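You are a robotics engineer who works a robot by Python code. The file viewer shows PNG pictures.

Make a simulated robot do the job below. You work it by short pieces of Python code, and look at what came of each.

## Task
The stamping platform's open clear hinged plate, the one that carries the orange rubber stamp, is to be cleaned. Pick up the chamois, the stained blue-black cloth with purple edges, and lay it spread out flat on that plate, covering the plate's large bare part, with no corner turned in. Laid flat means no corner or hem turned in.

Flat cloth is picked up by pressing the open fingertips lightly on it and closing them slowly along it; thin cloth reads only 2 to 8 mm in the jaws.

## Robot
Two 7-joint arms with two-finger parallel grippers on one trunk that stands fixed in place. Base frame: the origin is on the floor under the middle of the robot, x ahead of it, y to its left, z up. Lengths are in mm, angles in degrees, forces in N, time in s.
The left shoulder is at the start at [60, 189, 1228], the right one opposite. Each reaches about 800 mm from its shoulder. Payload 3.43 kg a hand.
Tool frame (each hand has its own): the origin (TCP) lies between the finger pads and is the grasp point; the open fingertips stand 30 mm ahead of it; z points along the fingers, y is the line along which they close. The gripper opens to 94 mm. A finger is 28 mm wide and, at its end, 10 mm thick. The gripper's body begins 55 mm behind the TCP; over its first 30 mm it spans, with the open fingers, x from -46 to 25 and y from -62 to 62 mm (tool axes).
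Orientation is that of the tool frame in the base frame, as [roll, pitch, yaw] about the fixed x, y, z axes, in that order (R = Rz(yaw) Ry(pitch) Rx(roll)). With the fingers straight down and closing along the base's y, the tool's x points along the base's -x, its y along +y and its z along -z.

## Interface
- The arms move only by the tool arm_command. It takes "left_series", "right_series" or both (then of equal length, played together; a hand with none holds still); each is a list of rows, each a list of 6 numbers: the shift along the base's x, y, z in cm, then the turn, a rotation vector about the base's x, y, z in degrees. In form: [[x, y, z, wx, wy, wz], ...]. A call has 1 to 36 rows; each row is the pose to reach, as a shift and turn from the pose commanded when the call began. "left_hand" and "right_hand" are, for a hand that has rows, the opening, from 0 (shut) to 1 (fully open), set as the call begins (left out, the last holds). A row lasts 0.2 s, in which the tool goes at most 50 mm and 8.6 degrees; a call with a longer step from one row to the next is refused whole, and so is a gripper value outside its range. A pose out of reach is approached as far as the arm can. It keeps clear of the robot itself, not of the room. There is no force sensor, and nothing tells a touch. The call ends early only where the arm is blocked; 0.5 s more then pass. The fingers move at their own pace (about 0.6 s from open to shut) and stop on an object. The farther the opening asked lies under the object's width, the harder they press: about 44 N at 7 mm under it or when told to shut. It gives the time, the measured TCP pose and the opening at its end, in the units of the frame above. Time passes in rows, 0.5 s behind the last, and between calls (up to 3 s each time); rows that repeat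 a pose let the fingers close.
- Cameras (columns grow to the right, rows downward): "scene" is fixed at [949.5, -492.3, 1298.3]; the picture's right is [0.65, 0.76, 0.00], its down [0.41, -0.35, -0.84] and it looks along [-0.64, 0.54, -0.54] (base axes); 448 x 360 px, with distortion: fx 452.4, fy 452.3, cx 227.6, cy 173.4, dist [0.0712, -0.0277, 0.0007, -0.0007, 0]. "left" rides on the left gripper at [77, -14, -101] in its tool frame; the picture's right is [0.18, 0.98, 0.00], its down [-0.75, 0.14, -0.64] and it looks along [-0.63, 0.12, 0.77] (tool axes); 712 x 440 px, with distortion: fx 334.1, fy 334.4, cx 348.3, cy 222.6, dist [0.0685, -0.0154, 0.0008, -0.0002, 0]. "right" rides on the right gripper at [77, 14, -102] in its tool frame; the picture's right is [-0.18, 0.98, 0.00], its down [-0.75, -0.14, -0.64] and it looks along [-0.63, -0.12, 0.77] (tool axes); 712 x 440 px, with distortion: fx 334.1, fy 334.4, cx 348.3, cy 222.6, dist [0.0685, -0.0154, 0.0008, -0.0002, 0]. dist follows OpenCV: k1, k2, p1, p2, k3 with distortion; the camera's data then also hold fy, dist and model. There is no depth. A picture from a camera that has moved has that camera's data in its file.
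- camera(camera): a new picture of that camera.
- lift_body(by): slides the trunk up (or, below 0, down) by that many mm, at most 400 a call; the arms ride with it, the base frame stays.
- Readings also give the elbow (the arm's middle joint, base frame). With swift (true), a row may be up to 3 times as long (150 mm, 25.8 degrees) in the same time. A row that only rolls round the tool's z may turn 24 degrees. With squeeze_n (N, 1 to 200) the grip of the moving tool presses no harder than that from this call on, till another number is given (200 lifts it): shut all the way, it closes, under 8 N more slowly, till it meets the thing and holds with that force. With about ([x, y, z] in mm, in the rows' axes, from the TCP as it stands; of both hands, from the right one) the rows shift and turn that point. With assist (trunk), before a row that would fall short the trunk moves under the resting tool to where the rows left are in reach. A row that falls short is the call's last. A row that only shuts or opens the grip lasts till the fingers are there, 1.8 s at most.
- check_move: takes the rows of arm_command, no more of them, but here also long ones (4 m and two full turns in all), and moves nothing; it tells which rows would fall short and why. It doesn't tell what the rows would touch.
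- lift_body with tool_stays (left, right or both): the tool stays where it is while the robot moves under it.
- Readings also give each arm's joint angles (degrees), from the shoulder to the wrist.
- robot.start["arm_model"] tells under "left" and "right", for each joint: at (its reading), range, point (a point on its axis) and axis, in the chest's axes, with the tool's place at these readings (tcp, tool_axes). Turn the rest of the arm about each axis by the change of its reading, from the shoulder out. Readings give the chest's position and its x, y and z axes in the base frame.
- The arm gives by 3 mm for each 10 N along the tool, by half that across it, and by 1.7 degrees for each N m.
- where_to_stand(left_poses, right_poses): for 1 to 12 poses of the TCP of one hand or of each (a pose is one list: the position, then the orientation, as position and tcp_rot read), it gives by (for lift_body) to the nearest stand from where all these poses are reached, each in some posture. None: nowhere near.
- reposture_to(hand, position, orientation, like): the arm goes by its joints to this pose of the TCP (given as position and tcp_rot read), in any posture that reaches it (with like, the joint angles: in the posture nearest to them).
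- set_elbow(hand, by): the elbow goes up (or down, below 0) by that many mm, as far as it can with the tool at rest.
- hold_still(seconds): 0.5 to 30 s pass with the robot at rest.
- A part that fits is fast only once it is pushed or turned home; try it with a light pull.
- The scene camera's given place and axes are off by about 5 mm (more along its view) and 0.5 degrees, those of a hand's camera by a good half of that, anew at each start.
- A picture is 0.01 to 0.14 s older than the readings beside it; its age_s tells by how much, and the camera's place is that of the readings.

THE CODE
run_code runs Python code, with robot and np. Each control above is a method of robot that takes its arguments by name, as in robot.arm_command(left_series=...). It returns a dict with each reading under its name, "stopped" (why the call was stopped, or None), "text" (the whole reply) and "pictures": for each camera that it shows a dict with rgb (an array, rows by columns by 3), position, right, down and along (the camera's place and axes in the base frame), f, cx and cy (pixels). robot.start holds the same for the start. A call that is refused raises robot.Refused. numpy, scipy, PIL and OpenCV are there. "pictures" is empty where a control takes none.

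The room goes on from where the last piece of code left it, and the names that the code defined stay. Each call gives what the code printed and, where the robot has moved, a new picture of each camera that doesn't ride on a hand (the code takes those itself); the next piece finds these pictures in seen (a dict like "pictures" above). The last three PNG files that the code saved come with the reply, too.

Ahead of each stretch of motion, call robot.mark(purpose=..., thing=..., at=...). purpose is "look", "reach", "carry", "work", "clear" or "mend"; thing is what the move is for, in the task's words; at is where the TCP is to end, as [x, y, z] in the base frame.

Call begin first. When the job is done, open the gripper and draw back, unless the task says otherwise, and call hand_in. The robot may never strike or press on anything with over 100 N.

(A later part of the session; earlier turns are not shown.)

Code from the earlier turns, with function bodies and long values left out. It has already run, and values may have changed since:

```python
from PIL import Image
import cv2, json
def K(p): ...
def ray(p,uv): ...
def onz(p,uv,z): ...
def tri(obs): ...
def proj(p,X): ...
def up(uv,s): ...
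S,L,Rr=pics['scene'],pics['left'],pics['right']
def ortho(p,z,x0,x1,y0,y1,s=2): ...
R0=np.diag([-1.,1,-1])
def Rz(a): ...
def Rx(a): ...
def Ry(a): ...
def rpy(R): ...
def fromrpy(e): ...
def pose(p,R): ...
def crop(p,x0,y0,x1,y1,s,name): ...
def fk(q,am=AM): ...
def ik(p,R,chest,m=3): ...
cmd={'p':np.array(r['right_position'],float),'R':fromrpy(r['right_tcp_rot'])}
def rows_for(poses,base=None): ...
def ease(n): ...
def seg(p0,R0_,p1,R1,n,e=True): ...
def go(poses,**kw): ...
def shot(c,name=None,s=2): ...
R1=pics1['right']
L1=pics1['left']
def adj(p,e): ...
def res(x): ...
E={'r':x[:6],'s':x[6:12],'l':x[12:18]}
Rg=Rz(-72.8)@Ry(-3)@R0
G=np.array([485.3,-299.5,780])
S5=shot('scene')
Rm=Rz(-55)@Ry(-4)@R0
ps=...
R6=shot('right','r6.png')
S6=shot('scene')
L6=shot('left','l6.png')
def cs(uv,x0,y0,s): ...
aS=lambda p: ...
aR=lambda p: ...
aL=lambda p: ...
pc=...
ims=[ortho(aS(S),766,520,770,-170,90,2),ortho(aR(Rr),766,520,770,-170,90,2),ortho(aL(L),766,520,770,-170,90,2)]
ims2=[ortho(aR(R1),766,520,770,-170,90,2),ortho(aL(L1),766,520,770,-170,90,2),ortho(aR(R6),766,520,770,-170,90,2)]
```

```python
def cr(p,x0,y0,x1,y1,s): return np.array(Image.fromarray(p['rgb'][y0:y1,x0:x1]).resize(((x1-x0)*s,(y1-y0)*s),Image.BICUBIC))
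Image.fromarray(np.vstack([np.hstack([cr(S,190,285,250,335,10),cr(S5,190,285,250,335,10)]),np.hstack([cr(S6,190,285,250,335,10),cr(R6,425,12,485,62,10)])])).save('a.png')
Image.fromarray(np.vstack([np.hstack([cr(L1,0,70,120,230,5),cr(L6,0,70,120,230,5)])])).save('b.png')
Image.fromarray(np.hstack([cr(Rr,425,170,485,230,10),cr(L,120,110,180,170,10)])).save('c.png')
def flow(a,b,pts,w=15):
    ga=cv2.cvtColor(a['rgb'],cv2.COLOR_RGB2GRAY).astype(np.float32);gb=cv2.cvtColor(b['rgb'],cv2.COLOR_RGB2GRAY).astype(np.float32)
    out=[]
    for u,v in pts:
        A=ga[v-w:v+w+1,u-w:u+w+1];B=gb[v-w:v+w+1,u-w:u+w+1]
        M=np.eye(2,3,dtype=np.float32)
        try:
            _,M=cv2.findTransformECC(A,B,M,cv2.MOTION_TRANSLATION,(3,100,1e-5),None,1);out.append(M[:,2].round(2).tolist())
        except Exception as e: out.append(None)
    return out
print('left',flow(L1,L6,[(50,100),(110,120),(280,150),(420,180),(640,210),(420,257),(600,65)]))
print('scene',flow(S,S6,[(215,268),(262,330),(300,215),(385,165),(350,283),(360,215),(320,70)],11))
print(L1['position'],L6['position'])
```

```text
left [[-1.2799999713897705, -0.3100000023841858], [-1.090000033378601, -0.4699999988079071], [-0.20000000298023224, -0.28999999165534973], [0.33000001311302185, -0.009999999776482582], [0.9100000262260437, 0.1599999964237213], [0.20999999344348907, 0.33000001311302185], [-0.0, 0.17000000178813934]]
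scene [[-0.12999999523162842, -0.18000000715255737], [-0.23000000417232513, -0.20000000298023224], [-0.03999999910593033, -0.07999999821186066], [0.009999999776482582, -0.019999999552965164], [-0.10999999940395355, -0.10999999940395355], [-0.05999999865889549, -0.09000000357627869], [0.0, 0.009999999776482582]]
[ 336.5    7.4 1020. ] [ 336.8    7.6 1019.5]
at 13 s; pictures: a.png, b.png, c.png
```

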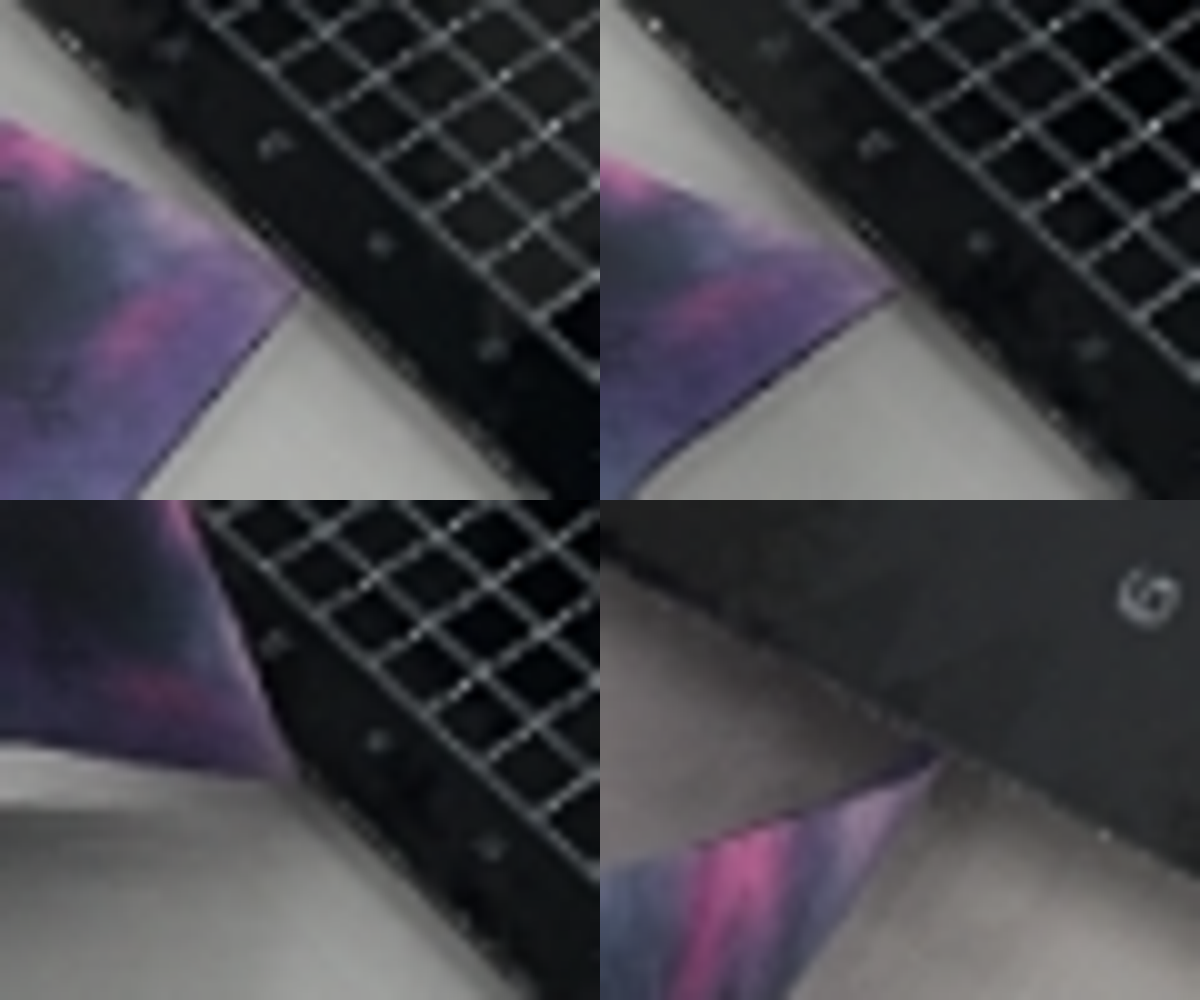

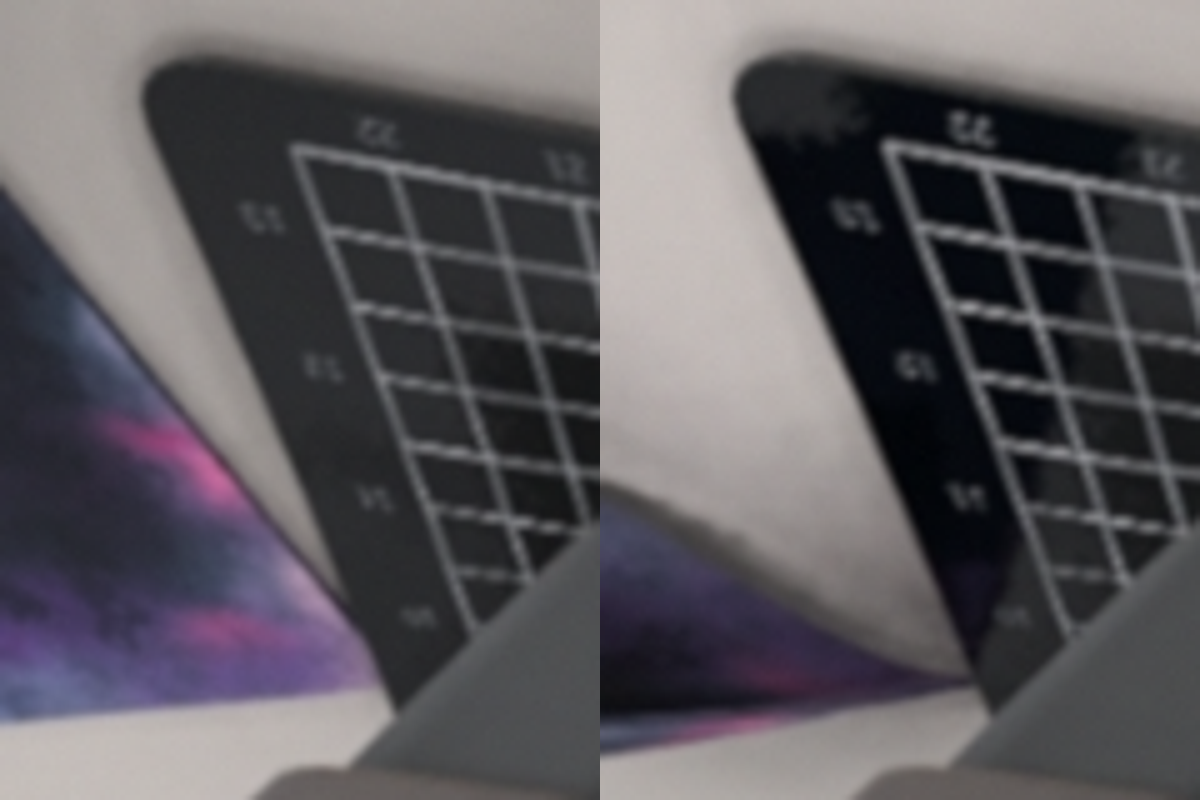

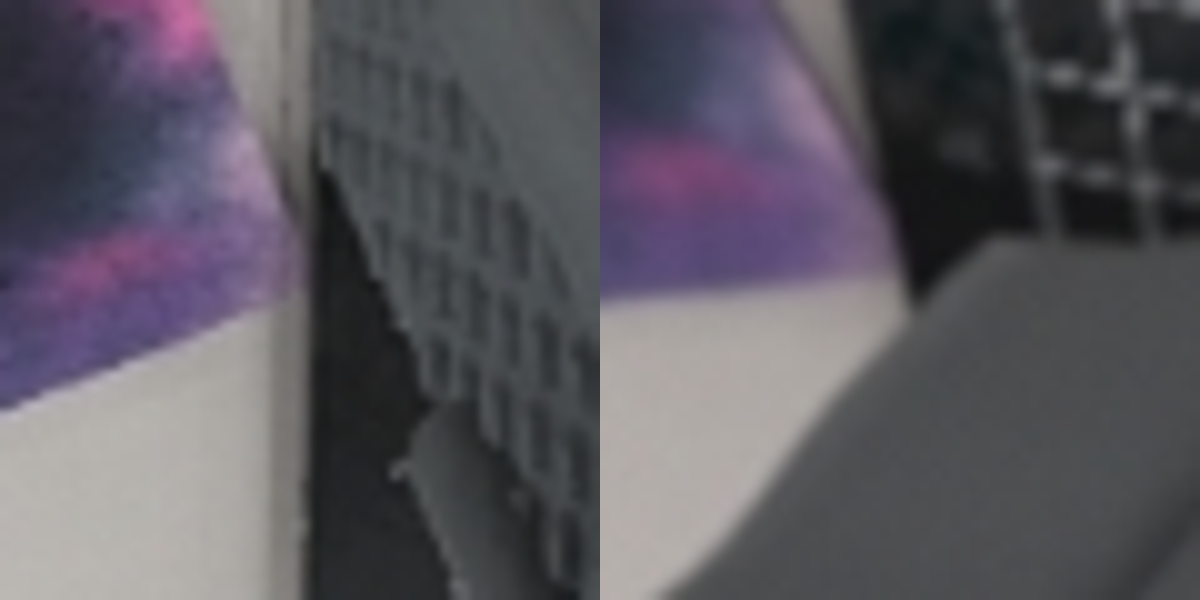

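```python
B=np.array([585.4,-209.8,755.2])
H0=cmd['p']+30*cmd['R'][:,2]
d=H0-B;r0=np.linalg.norm(d);el0=np.degrees(np.arcsin(d[2]/r0));az0=np.degrees(np.arctan2(d[1],d[0]))%360
print(r0,el0,az0)
ps=[]
ts=[.1,.27,.47,.67,.84,.95,1,1,1]
rs=[r0-1,r0-2,r0-2,r0-1,r0+1,r0+4,r0+7,r0+10,r0+12]
for t,rr in zip(ts,rs):
    el=np.radians(el0+(32-el0)*t);az=np.radians(az0+(250-az0)*t)
    Rk=Rz(-55+15*t)@Ry(-4)@R0
    H=B+rr*np.array([np.cos(el)*np.cos(az),np.cos(el)*np.sin(az),np.sin(el)])
    ps.append((H-30*Rk[:,2],Rk))
print([p.round(0) for p,_ in ps])
robot.mark(purpose='mend',thing='chamois',at=ps[-1][0].round(0).tolist())
r=go(ps,right_hand=0.0,squeeze_n=45)
R7=shot('right','r7.png');S7=shot('scene');L7=shot('left')
crop(S7,40,160,280,360,5,'s7.png')
print('scene',flow(S,S7,[(215,268),(262,330),(300,215),(385,165),(350,283),(360,215),(320,70)],11))
```

```text
135.40448621150904 58.034801369795886 220.87885452756407
[array([ 529., -261.,  896.]), array([ 529., -271.,  889.]), array([ 530., -284.,  881.]), array([ 533., -297.,  873.]), array([ 538., -308.,  866.]), array([ 541., -317.,  862.]), array([ 542., -322.,  861.]), array([ 542., -324.,  862.]), array([ 541., -326.,  863.])]
stopped None t 15.2 pos [540.7, -327.3, 861.6] cmd [ 541.  -325.9  863.2] rot [-179.9, 4.2, 139.9] cmdrot [180.   4. 140.] w 6.7 q [15.3, 40.1, 28.1, 64.6, -2.7, 43.3, 26.8] chest [1.3, -0.6, 1079.8]
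scene [[-0.14000000059604645, -0.1899999976158142], [-0.23000000417232513, -0.23000000417232513], [-0.05000000074505806, -0.09000000357627869], [0.009999999776482582, -0.019999999552965164], [-0.10000000149011612, -0.10999999940395355], [-0.05000000074505806, -0.10000000149011612], [0.009999999776482582, 0.0]]
at 15 s; pictures: scene, r7.png, s7.png
```

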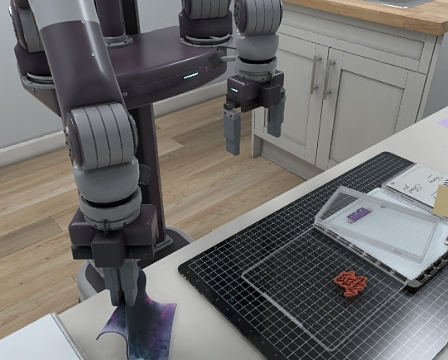

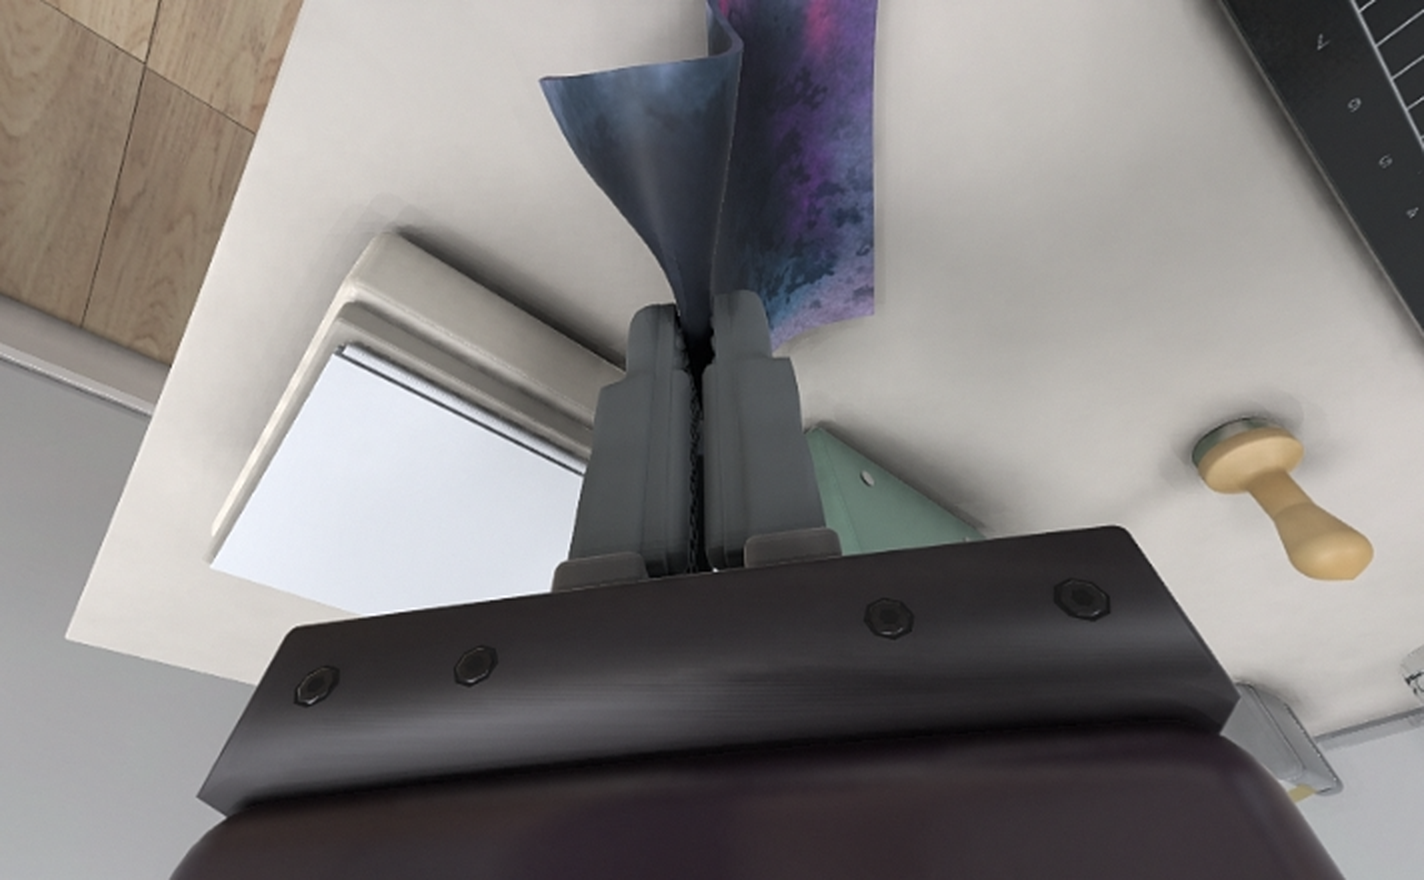

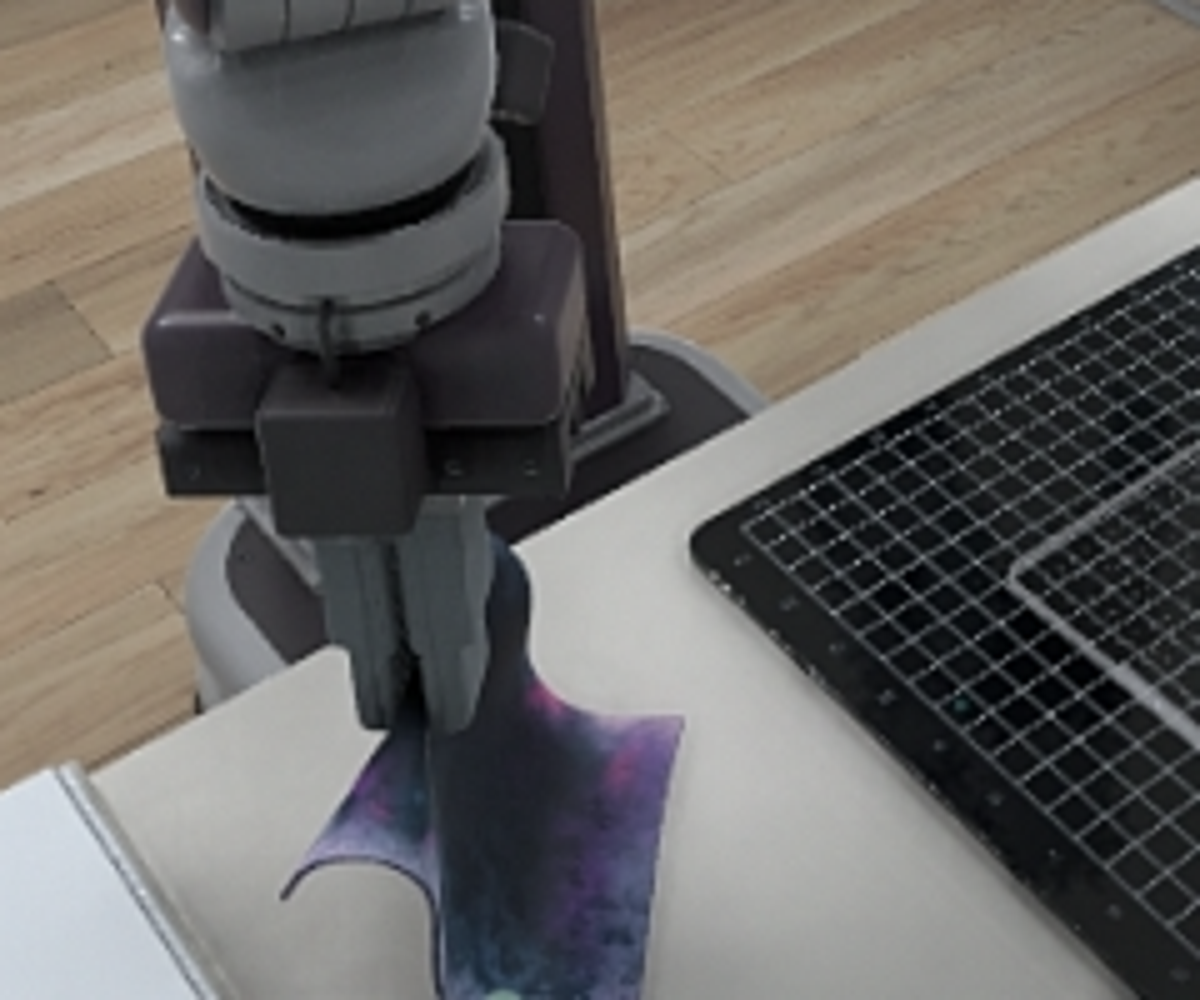

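```python
Bn=onz(aS(S7),cs((683,717),40,160,5),755);Cn=onz(aR(R7),up((873,315),2),755);Mn=onz(aR(R7),up((877,2),2),755)
print(Bn,Cn,Mn,np.linalg.norm(Bn-Cn))
for q in (Bn,Mn):
    d=q-Cn;print(np.degrees(np.arctan2(d[1],d[0])))
Hh=np.array([540.7,-327.3,861.6])+30*cmd['R'][:,2]
u=np.array([np.cos(np.radians(50)),np.sin(np.radians(50)),0]);v=np.array([-u[1],u[0],0])
for q in (Bn,Cn,(Bn+Cn)/2): print((q-Hh)@u,(q-Hh)@v,(q-Hh)[2])
Image.fromarray(np.hstack([ortho(aS(S7),755,440,660,-420,-200,3),ortho(aR(R7),755,440,660,-420,-200,3)])).save('o.png')
```

```text
[ 528.59993723 -247.50236169  755.        ] [ 616.60037566 -324.03428577  755.        ] [ 544.71903392 -262.5759282   755.        ] 116.62423661589389
138.98727860434263
139.46964479241953
53.35076697586758 62.65481324805749 -76.67307849220526
51.28950328498194 -53.95120614303845 -76.67307849220526
52.320135130424745 4.351803552509512 -76.67307849220526
at 15 s; pictures: o.png
```

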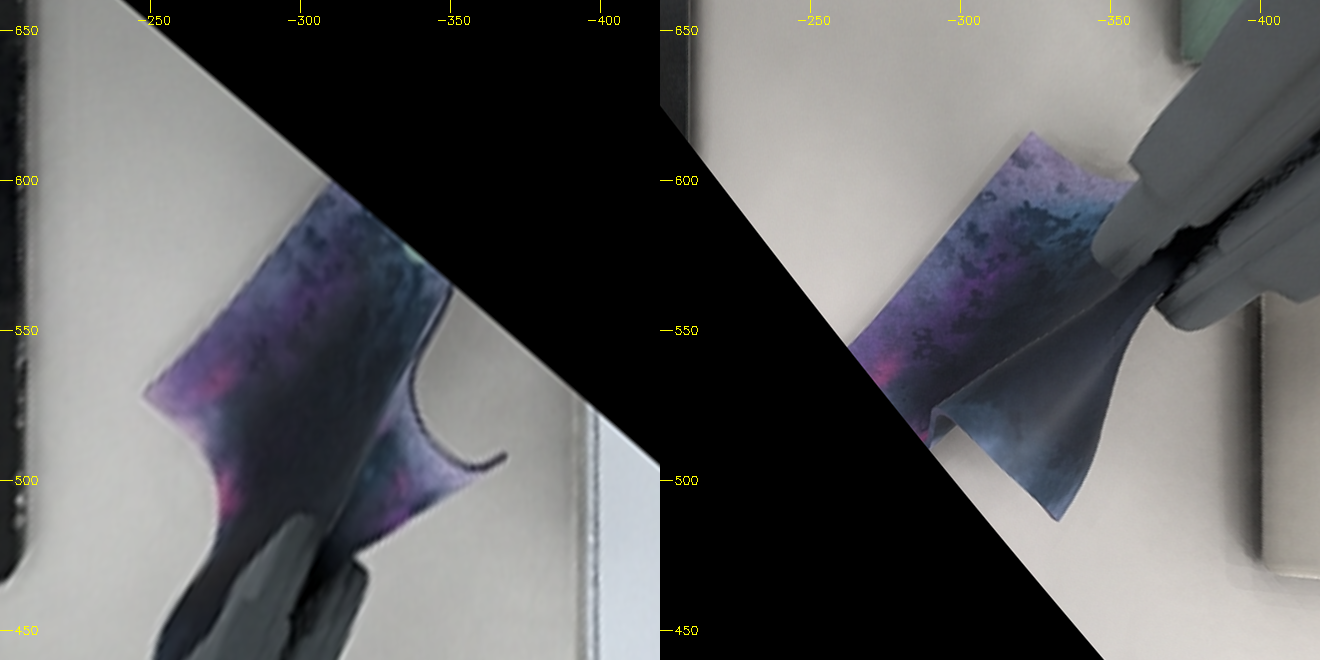

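```python
from scipy.interpolate import PchipInterpolator
def RR(yaw,tx,ty): return Rz(yaw)@Rx(tx)@Ry(-ty)@R0
def spline(keys,ts,n):
    f=PchipInterpolator(ts,np.array(keys,float));out=[]
    for t in np.linspace(ts[0],ts[-1],n+1)[1:]:
        k=f(t);out.append((k[:3],RR(*k[3:])))
    return out
keys=[[541,-325.9,863.2,-40,0,4],[546,-312,897,-38,1,4],[556,-275,925,-31,3,5],[578,-170,932,-16,8,7],[594,-65,930,-4,13,8],[598,-16,926,0,15,8]]
ps=spline(keys,[0,3,5.5,9.5,13.5,17],17)
print(np.round([np.linalg.norm(a[0]-b[0]) for a,b in zip(ps[1:],ps[:-1])]))
c=robot.check_move(right_series=rows_for(ps+[([599,-38,874],RR(0,10,6)),([600,-70,835],RR(0,4,5)),([600,-95,794],RR(0,0,5))]));print(c['text'])
if 'every row is in reach' in c['text']:
    robot.mark(purpose='carry',thing='chamois',at=[598,-16,926])
    r=go(ps)
    R8=shot('right','r8.png');S8=shot('scene');L8=shot('left','l8.png')
    crop(S8,208,100,448,340,5,'s8.png')
```

```text
[12. 13. 18. 21. 20. 25. 29. 29. 28. 29. 28. 25. 19. 16. 14. 10.]
every row is in reach
stopped None t 19.1 pos [597.5, -16.7, 925.4] cmd [598. -16. 926.] rot [164.9, 7.7, 177.9] cmdrot [164.9   7.7 177.9] w 3.7 q [-13.3, 44.1, 20.9, 55.2, 16.5, 49.4, 4.8] chest [2.4, -0.7, 1078.2]
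at 20 s; pictures: scene, r8.png, l8.png, s8.png
```

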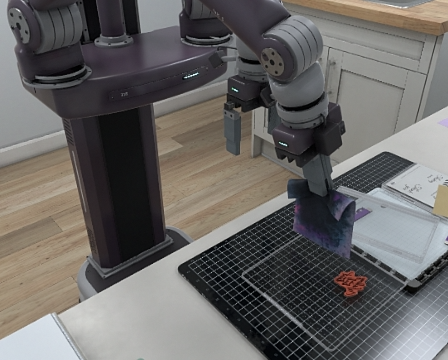

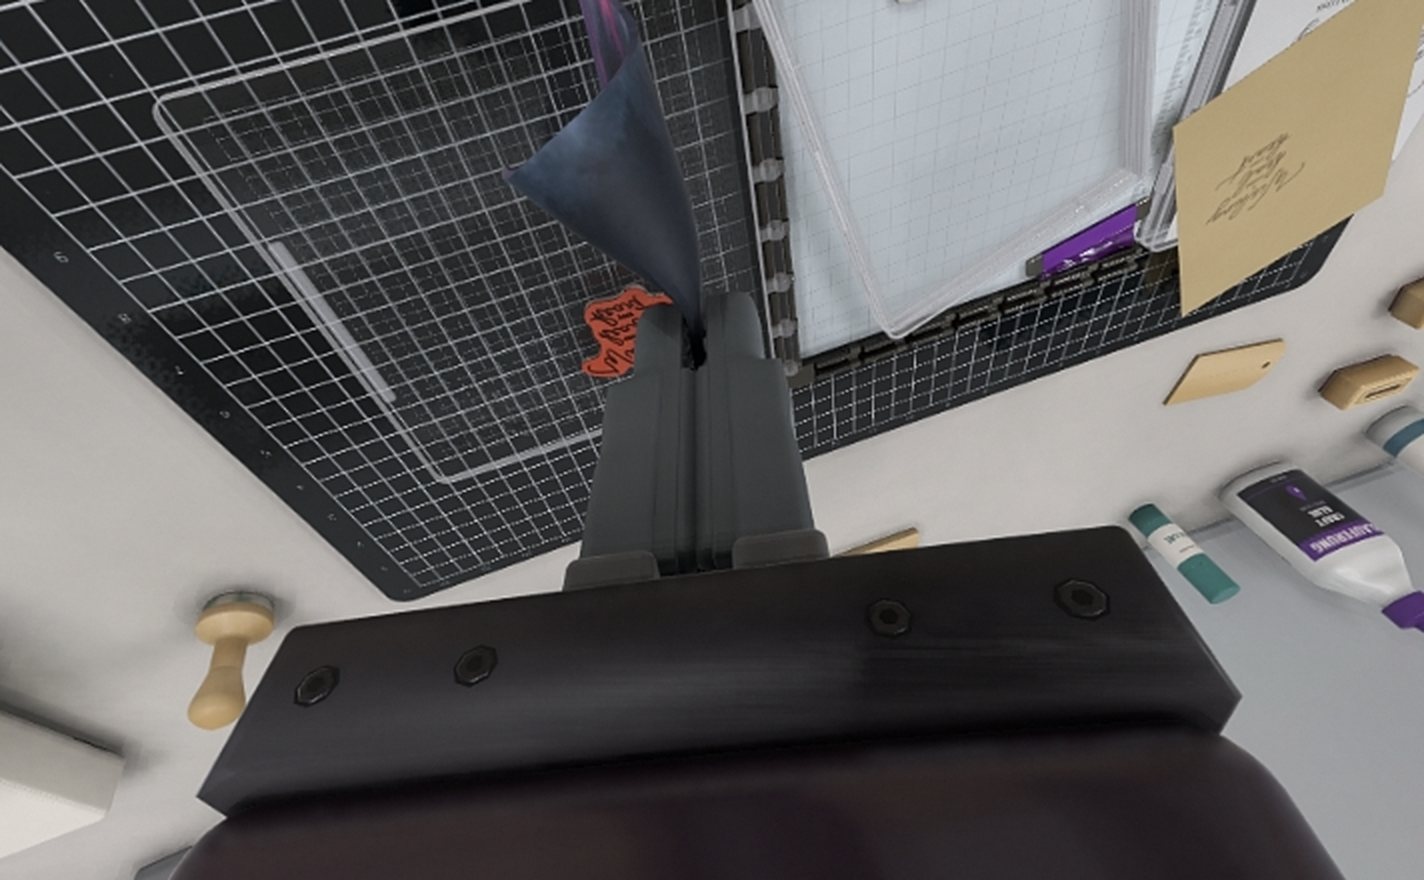

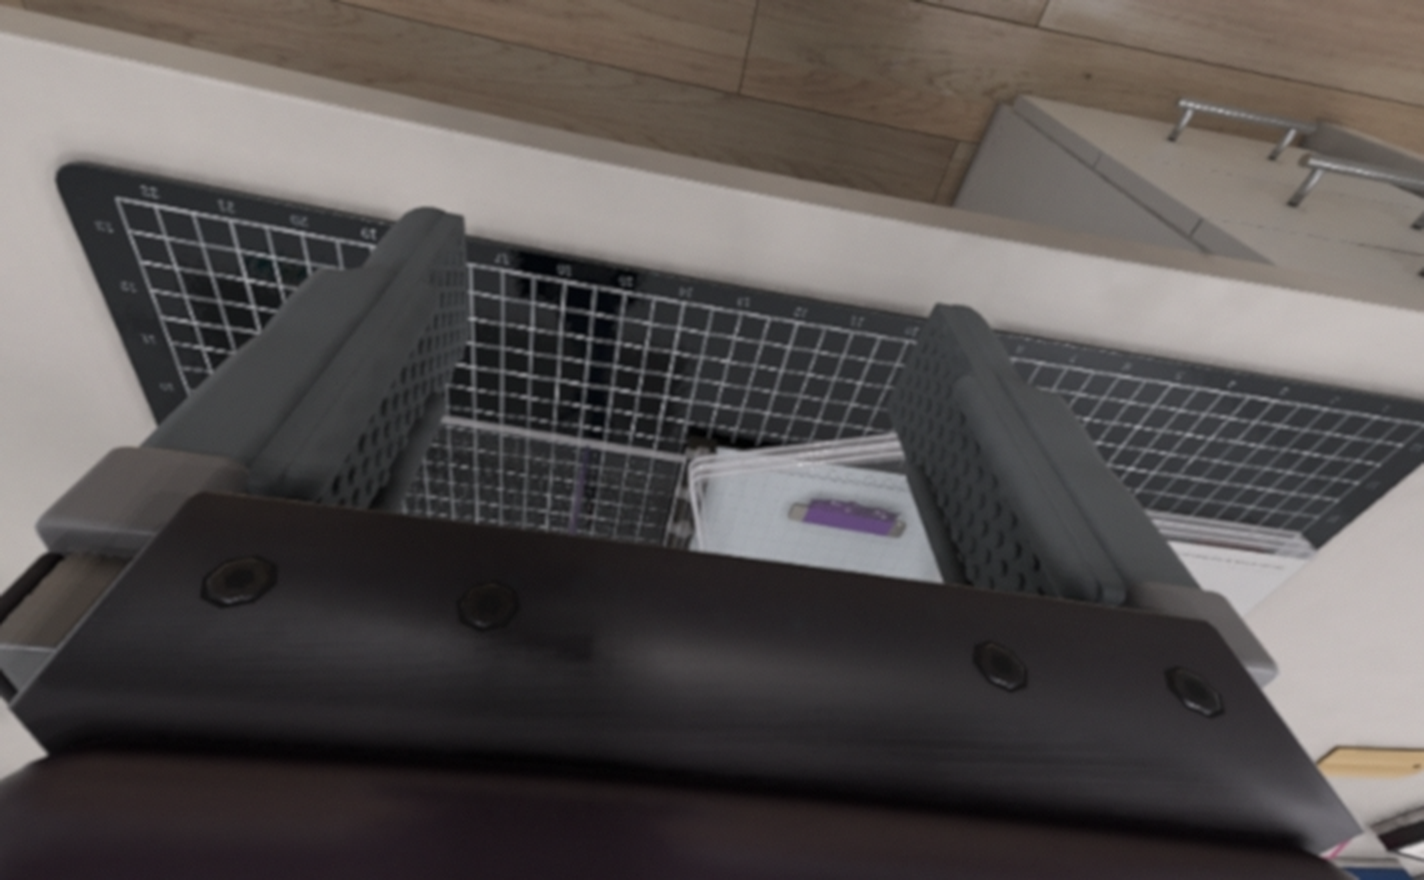

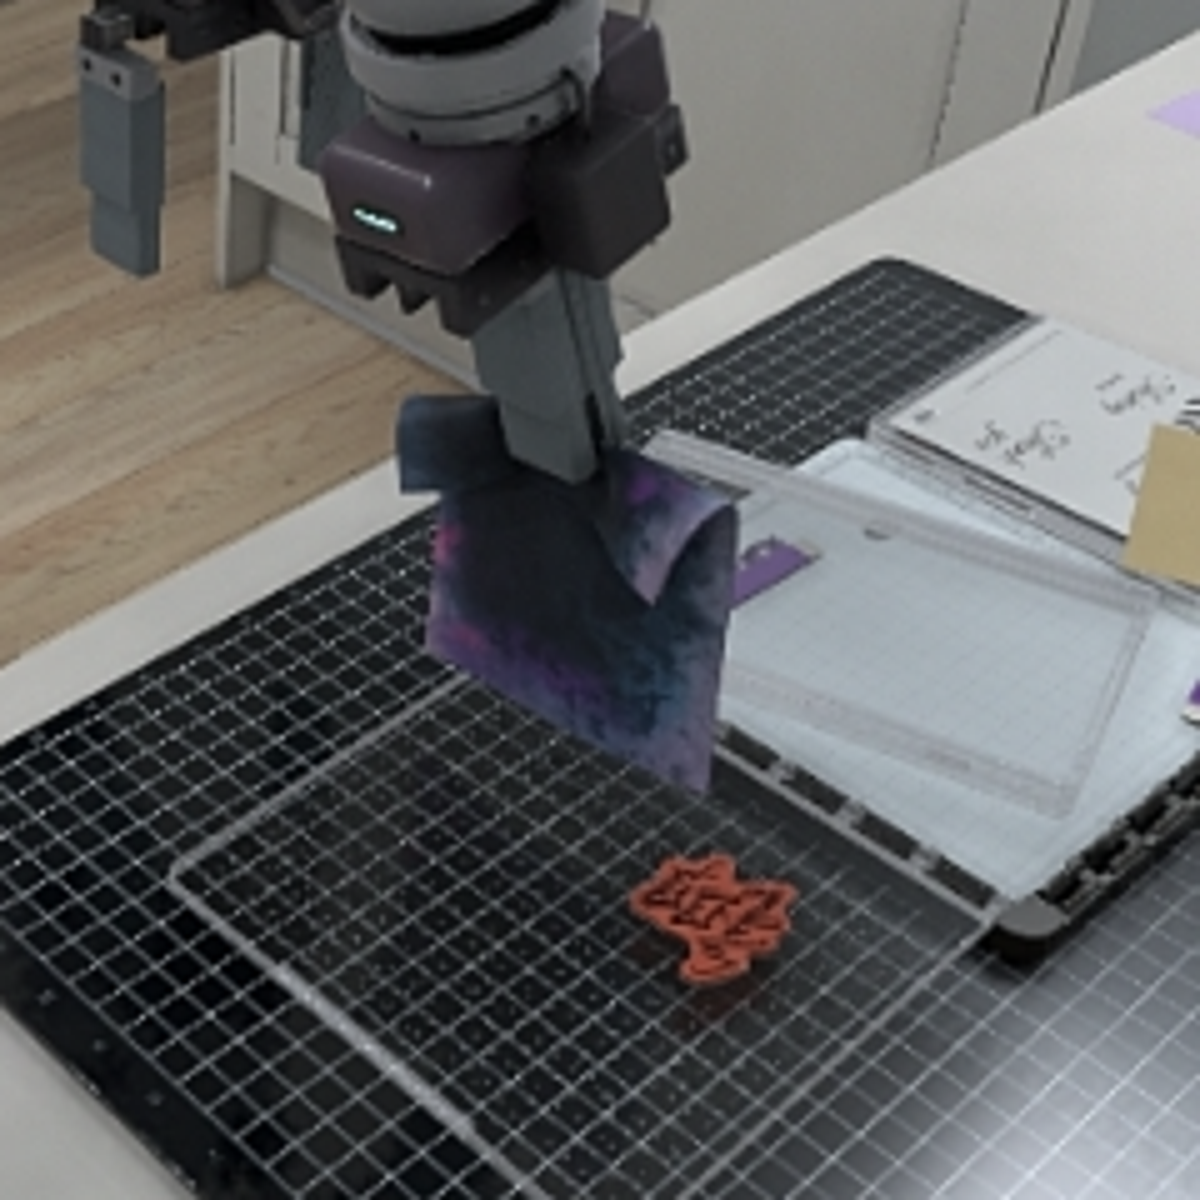

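```python
def ony(p,uv,y):
    o,d=ray(p,uv); return o+d*(y-o[1])/d[1]
for y in [-15,-10,-5,0,5]:
    b=ony(aS(S8),cs((425,652),208,100,5),y);c=ony(aS(S8),cs((708,795),208,100,5),y)
    print(y,b.round(1),c.round(1),np.linalg.norm(b-c).round(1),(proj(aR(R8),b)*2).round(0))
print('refl',onz(aL(L8),up((585,452),2),755),onz(aL(L8),up((574,525),2),755))
print('tips',np.array([597.5,-16.7,925.4])+30*cmd['R'][:,2])
print('A',tri([(aS(S8),cs((402,490),208,100,5)),(aR(R8),up((504,174),2))]))
print('near free',tri([(aS(S),cs((100,452),225,200,6)),(aR(R8),up((150,98),2))]))
print('far free',tri([(aS(S),cs((636,915),225,200,6)),(aL(L),up((422,470),2)),(aR(R8),up((440,486),2))]))
Image.fromarray(ortho(aR(R8),765,520,770,-170,90,4)).save('o.png')
```

```text
-15 [549.8 -15.  785.4] [666.3 -15.  802.8] 117.7 [[538. -22.]]
-10 [545.7 -10.  780.1] [663.4 -10.  797.7] 119.0 [[547. -49.]]
-5 [541.6  -5.  774.7] [660.4  -5.  792.5] 120.2 [[556. -77.]]
0 [537.4   0.  769.3] [657.5   0.  787.3] 121.4 [[ 565. -104.]]
5 [533.3   5.  764. ] [654.6   5.  782.2] 122.7 [[ 574. -132.]]
refl [570.32700225  -3.60391623 755.        ] [626.31227348  -5.13084508 755.        ]
tips [601.67519303  -9.01099292 896.70423492]
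A (array([559. , -40.4, 872.3]), [2.8, 2.8])
near free (array([ 555.3, -135.7,  760.1]), [2.3, 2.3])
far free (array([ 738.8, -139.4,  764.2]), [2.5, 1.6, 3.3])
at 20 s; pictures: o.png
```

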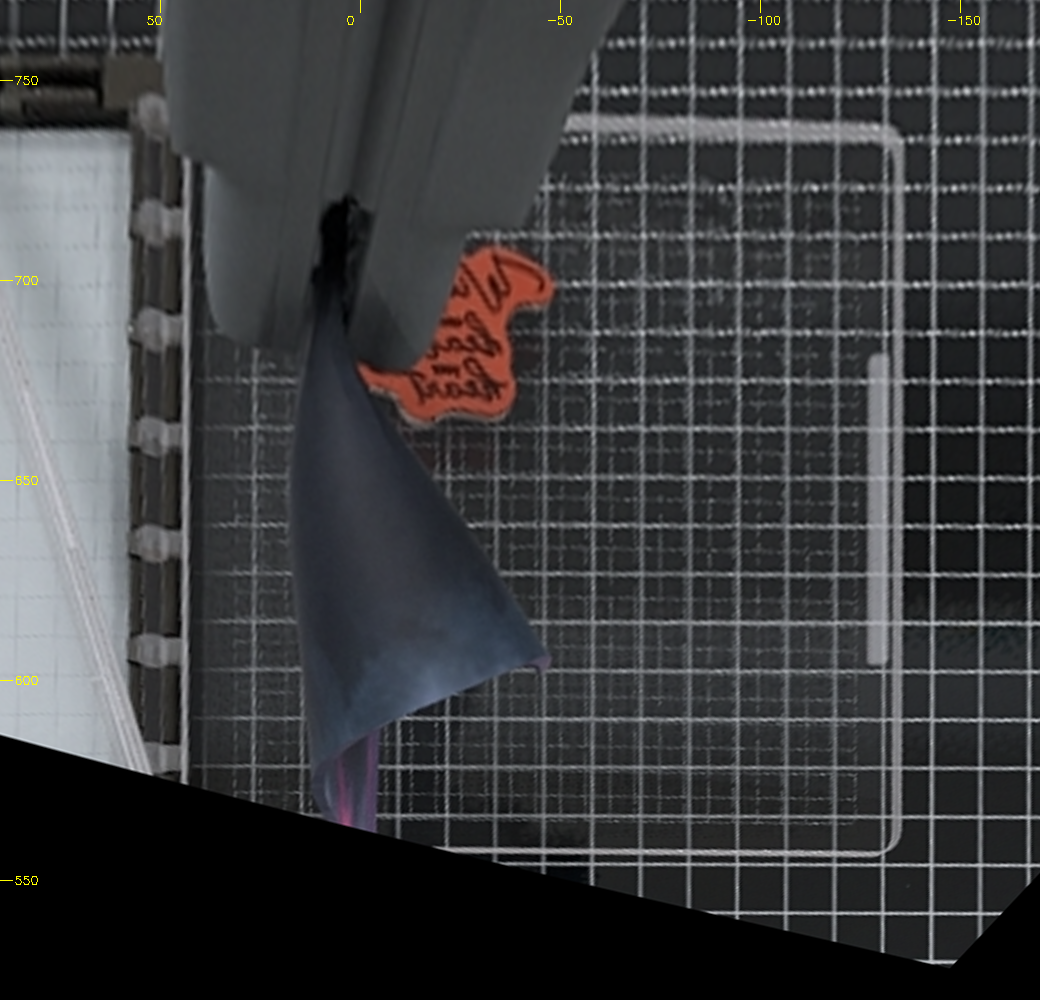

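```python
def HP(x,y,z,yaw,tx,ty):
    R=RR(yaw,tx,ty);return (np.array([x,y,z],float)-30*R[:,2],R)
ps=[HP(603,0,895,0,14.5,8),HP(604,12,891,0,14,7.5),HP(604,21,887,0,13,7.5),HP(604,24,883,0,12,7.5),HP(604,20,878,0,10,7),HP(604,12,873,0,8,7),HP(604,2,866,0,6,6.5),HP(604,-9,858,0,4,6),HP(604,-20,849,0,3,6),HP(604,-29,841,0,2,5.5)]
rest=[HP(604,-50,820,0,0,5),HP(604,-75,797,0,-3,5),HP(604,-78,770,0,-8,5)]
for p,R in ps+rest: print(ik(p,R,np.array([2.4,-.7,1078.2]),1))
c=robot.check_move(right_series=rows_for(ps+rest));print(c['text'])
```

```text
(array([-14.,  47.,  18.,  55.,  16.,  50.,   6.]), 0.0)
(array([-16.,  49.,  17.,  53.,  15.,  51.,   8.]), 0.0)
(array([-17.,  50.,  16.,  52.,  13.,  51.,  11.]), 0.0)
(array([-18.,  51.,  16.,  51.,  12.,  51.,  12.]), 0.0)
(array([-18.,  53.,  15.,  50.,   9.,  53.,  14.]), 0.0)
(array([-18.,  53.,  15.,  50.,   7.,  53.,  15.]), 0.0)
(array([-18.,  54.,  15.,  50.,   5.,  53.,  16.]), 0.0)
(array([-17.,  55.,  15.,  49.,   3.,  54.,  16.]), 0.0)
(array([-17.,  55.,  16.,  50.,   2.,  53.,  16.]), 0.0)
(array([-16.,  56.,  16.,  49.,   1.,  53.,  16.]), 0.0)
(array([-15.,  58.,  16.,  49.,  -2.,  52.,  16.]), 0.0)
(array([-14.,  59.,  18.,  49.,  -5.,  50.,  17.]), 0.0)
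(array([-15.,  65.,  17.,  46., -12.,  51.,  22.]), 0.0)
every row is in reach
at 20 s; pictures: scene
```

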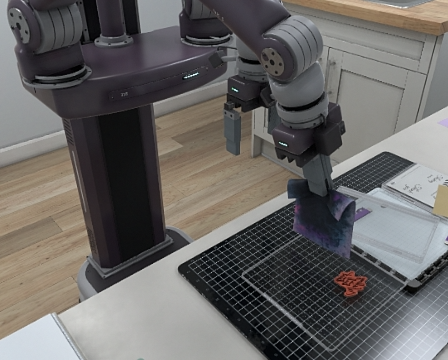

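```python
robot.mark(purpose='carry',thing='chamois',at=[601,-78,798])
r=go(ps)
R9=shot('right','r9.png');S9=shot('scene');L9=shot('left')
crop(S9,228,150,428,350,6,'s9.png');crop(L9,180,180,380,300,6,'l9.png')
```

```text
stopped None t 22.0 pos [601.4, -31.2, 870.1] cmd [601.1 -30.  870.8] rot [177.9, 5.5, 179.4] cmdrot [178.    5.5 179.8] w 3.7 q [-16.1, 54.7, 17.6, 48.9, 0.6, 52.8, 16.3] chest [2.7, -0.6, 1078.2]
at 22 s; pictures: scene, r9.png, s9.png, l9.png
```

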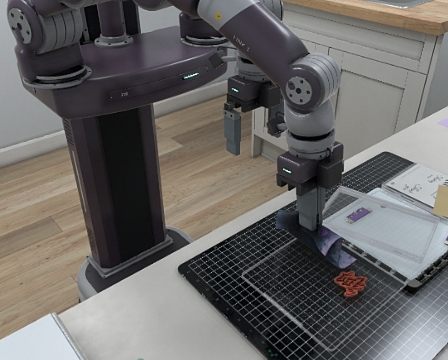

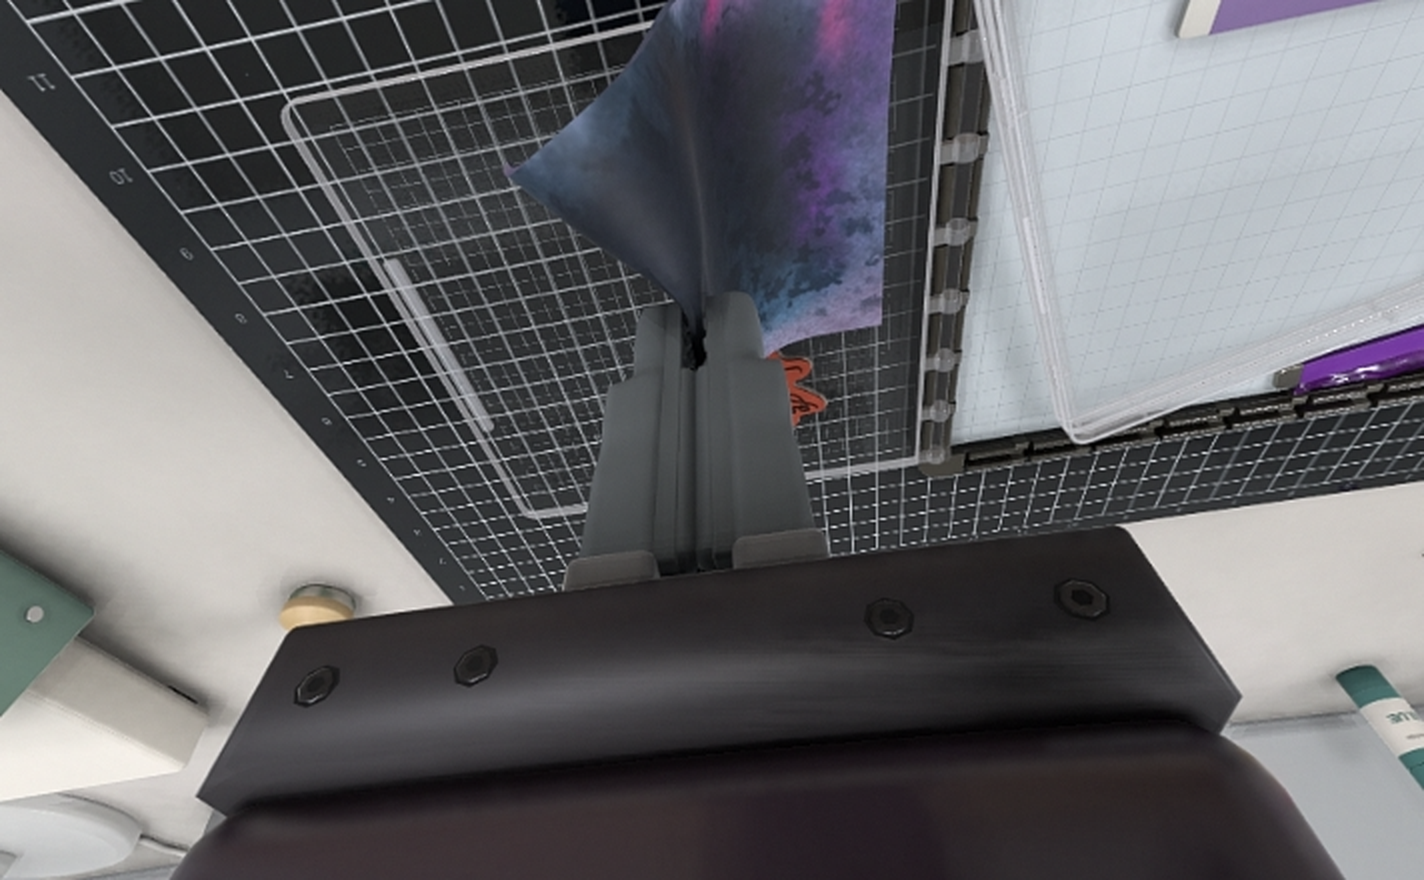

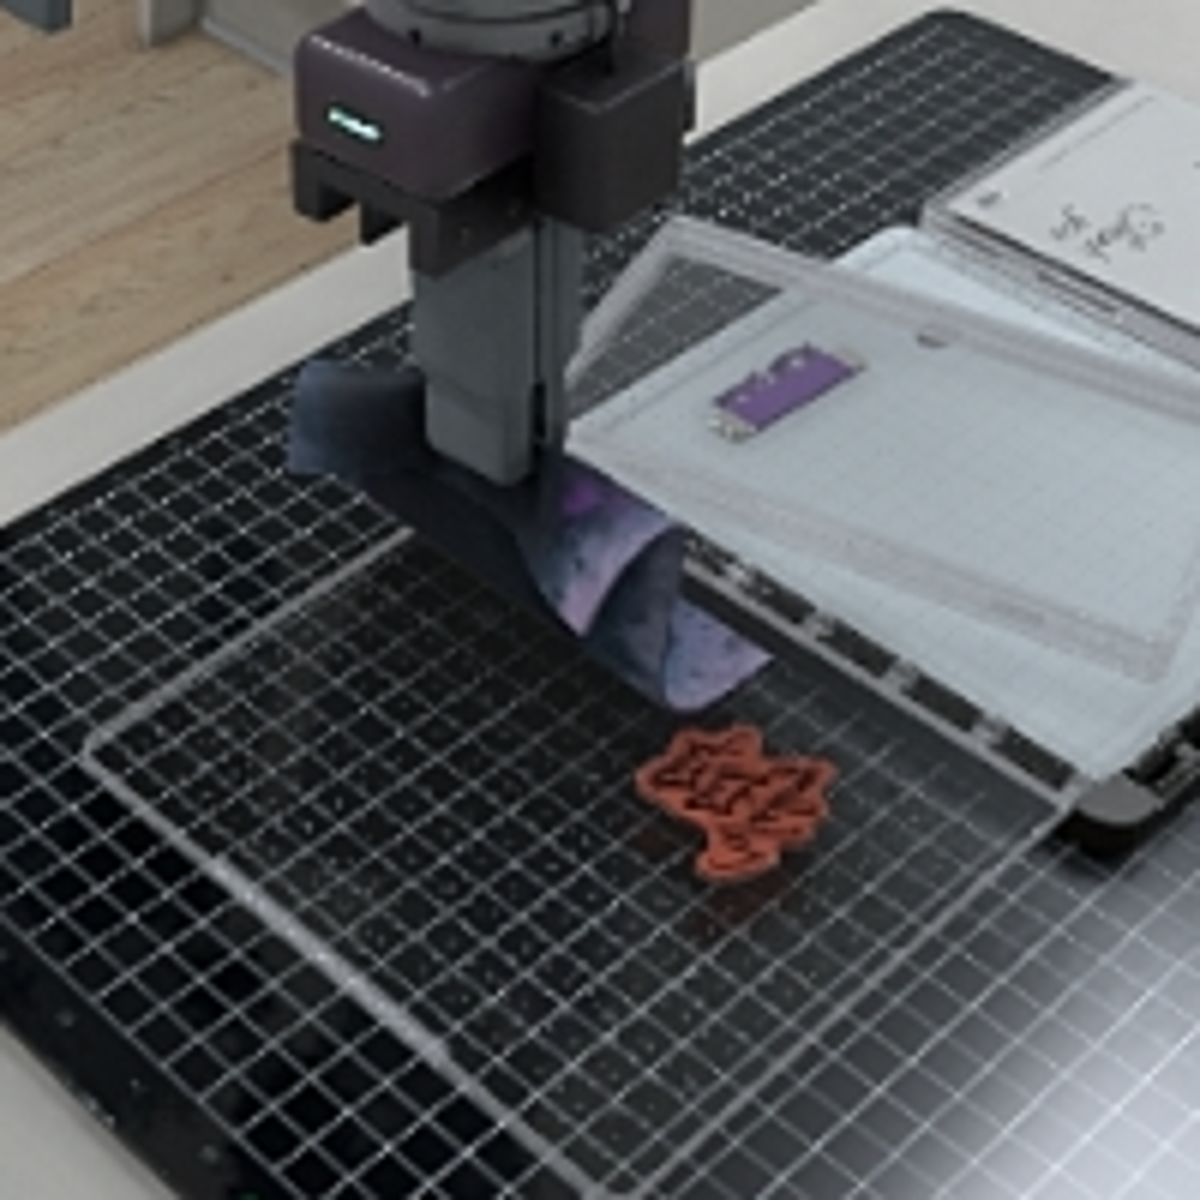

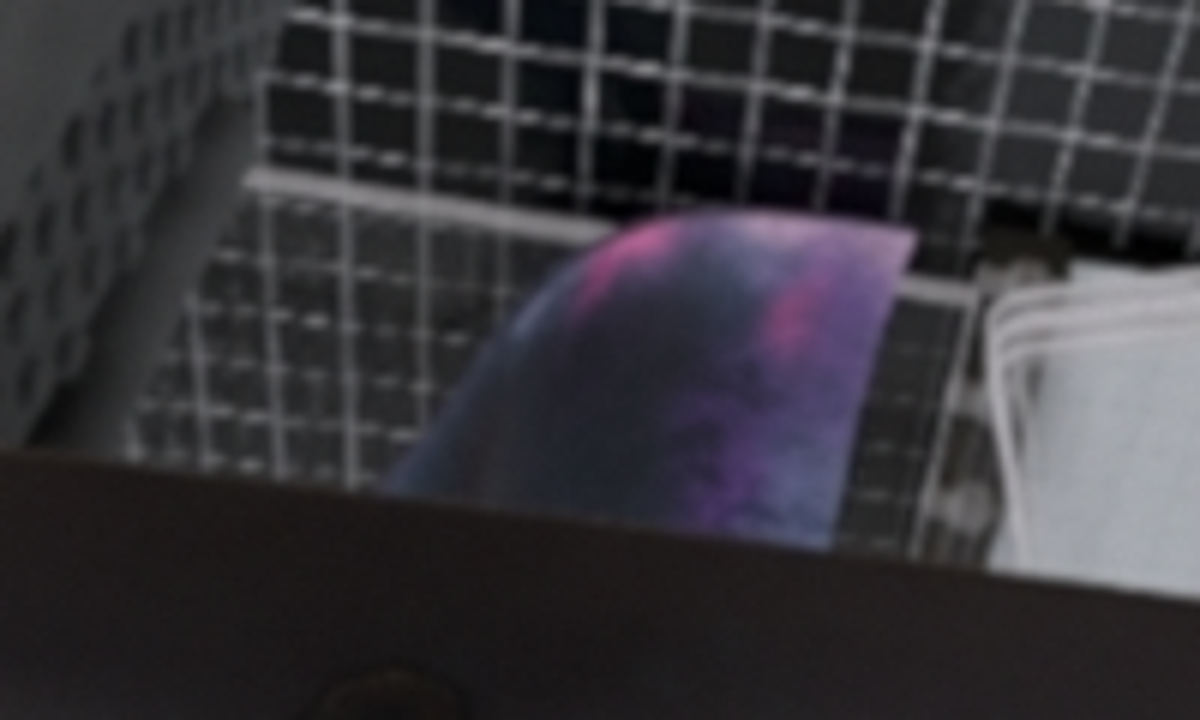

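```python
print('C',tri([(aS(S9),cs((775,657),228,150,6)),(aR(R9),up((881,324),2))]))
for z in [768,771]: print('B',onz(aL(L9),cs((918,232),180,180,6),z),'C',onz(aR(R9),up((881,324),2),z))
print('A',tri([(aS(S9),cs((290,472),228,150,6)),(aR(R9),up((504,170),2))]))
print('near free',tri([(aS(S),cs((100,452),225,200,6)),(aR(R8),up((150,98),2)),(aR(R9),up((279,103),2))]))
Image.fromarray(np.hstack([ortho(aR(R9),768,520,770,-170,90,3),ortho(aL(L9),768,520,770,-170,90,3)])).save('o.png')
```

```text
C (array([658.1,  24.7, 772.8]), [1.7, 1.7])
B [542.07882292  34.69755749 768.        ] C [663.18002844  27.40484675 768.        ]
B [539.64096901  34.4038635  771.        ] C [660.86946189  26.67337023 771.        ]
A (array([560.8, -66.1, 823.7]), [2.6, 2.6])
near free (array([ 555.9, -135.6,  760.4]), [2.9, 1.8, 1.2])
at 22 s; pictures: o.png
```

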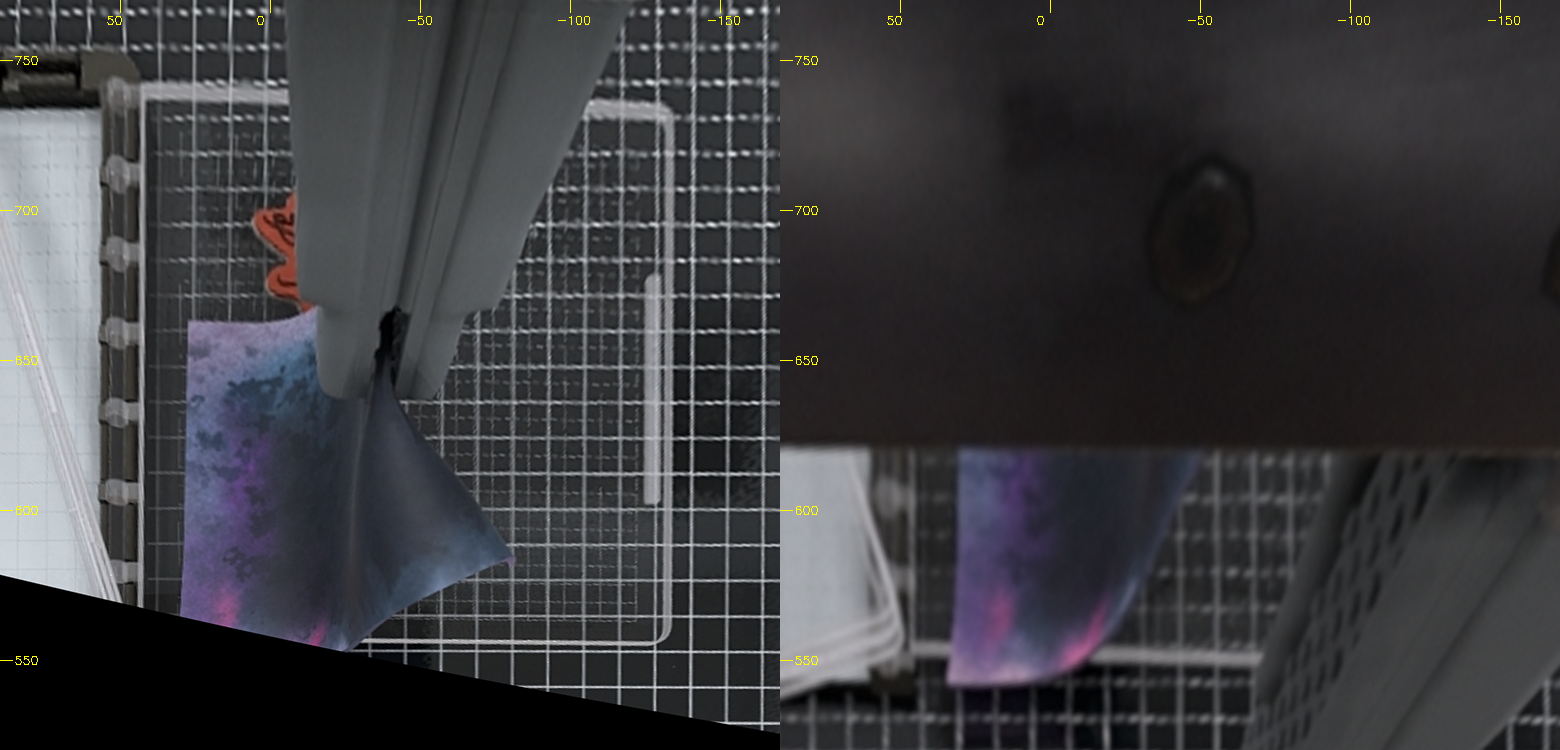

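```python
ps=[HP(604,-36,835,0,1,5.5),HP(604,-46,825,0,-1,5.5),HP(604,-57,814,0,-3.5,5.5),HP(604,-67,803,0,-6,5.5),HP(604,-74,794,0,-8.5,5.5),HP(604,-77,787,0,-10,5.5),HP(604,-77,783,0,-11,5.5)]
c=robot.check_move(right_series=rows_for(ps));print(c['text'])
if 'every row is in reach' in c['text']:
    robot.mark(purpose='carry',thing='chamois',at=ps[-1][0].round(0).tolist())
    r=go(ps)
    R10=shot('right','r10.png');S10=shot('scene');L10=shot('left')
    crop(S10,228,170,408,350,6,'s10.png')
    Image.fromarray(np.hstack([ortho(aR(R10),767,520,770,-170,90,3),ortho(aL(L10),767,520,770,-170,90,3)])).save('o.png')
```

```text
every row is in reach
stopped None t 24.3 pos [602.5, -73.5, 811.8] cmd [601.1 -71.3 812.3] rot [-169.0, 5.3, -179.3] cmdrot [-169.     5.4 -178.9] w 3.7 q [-16.7, 62.6, 17.9, 45.4, -15.3, 52.9, 25.6] chest [2.5, -0.5, 1078.2]
at 24 s; pictures: scene, r10.png, s10.png, o.png
```

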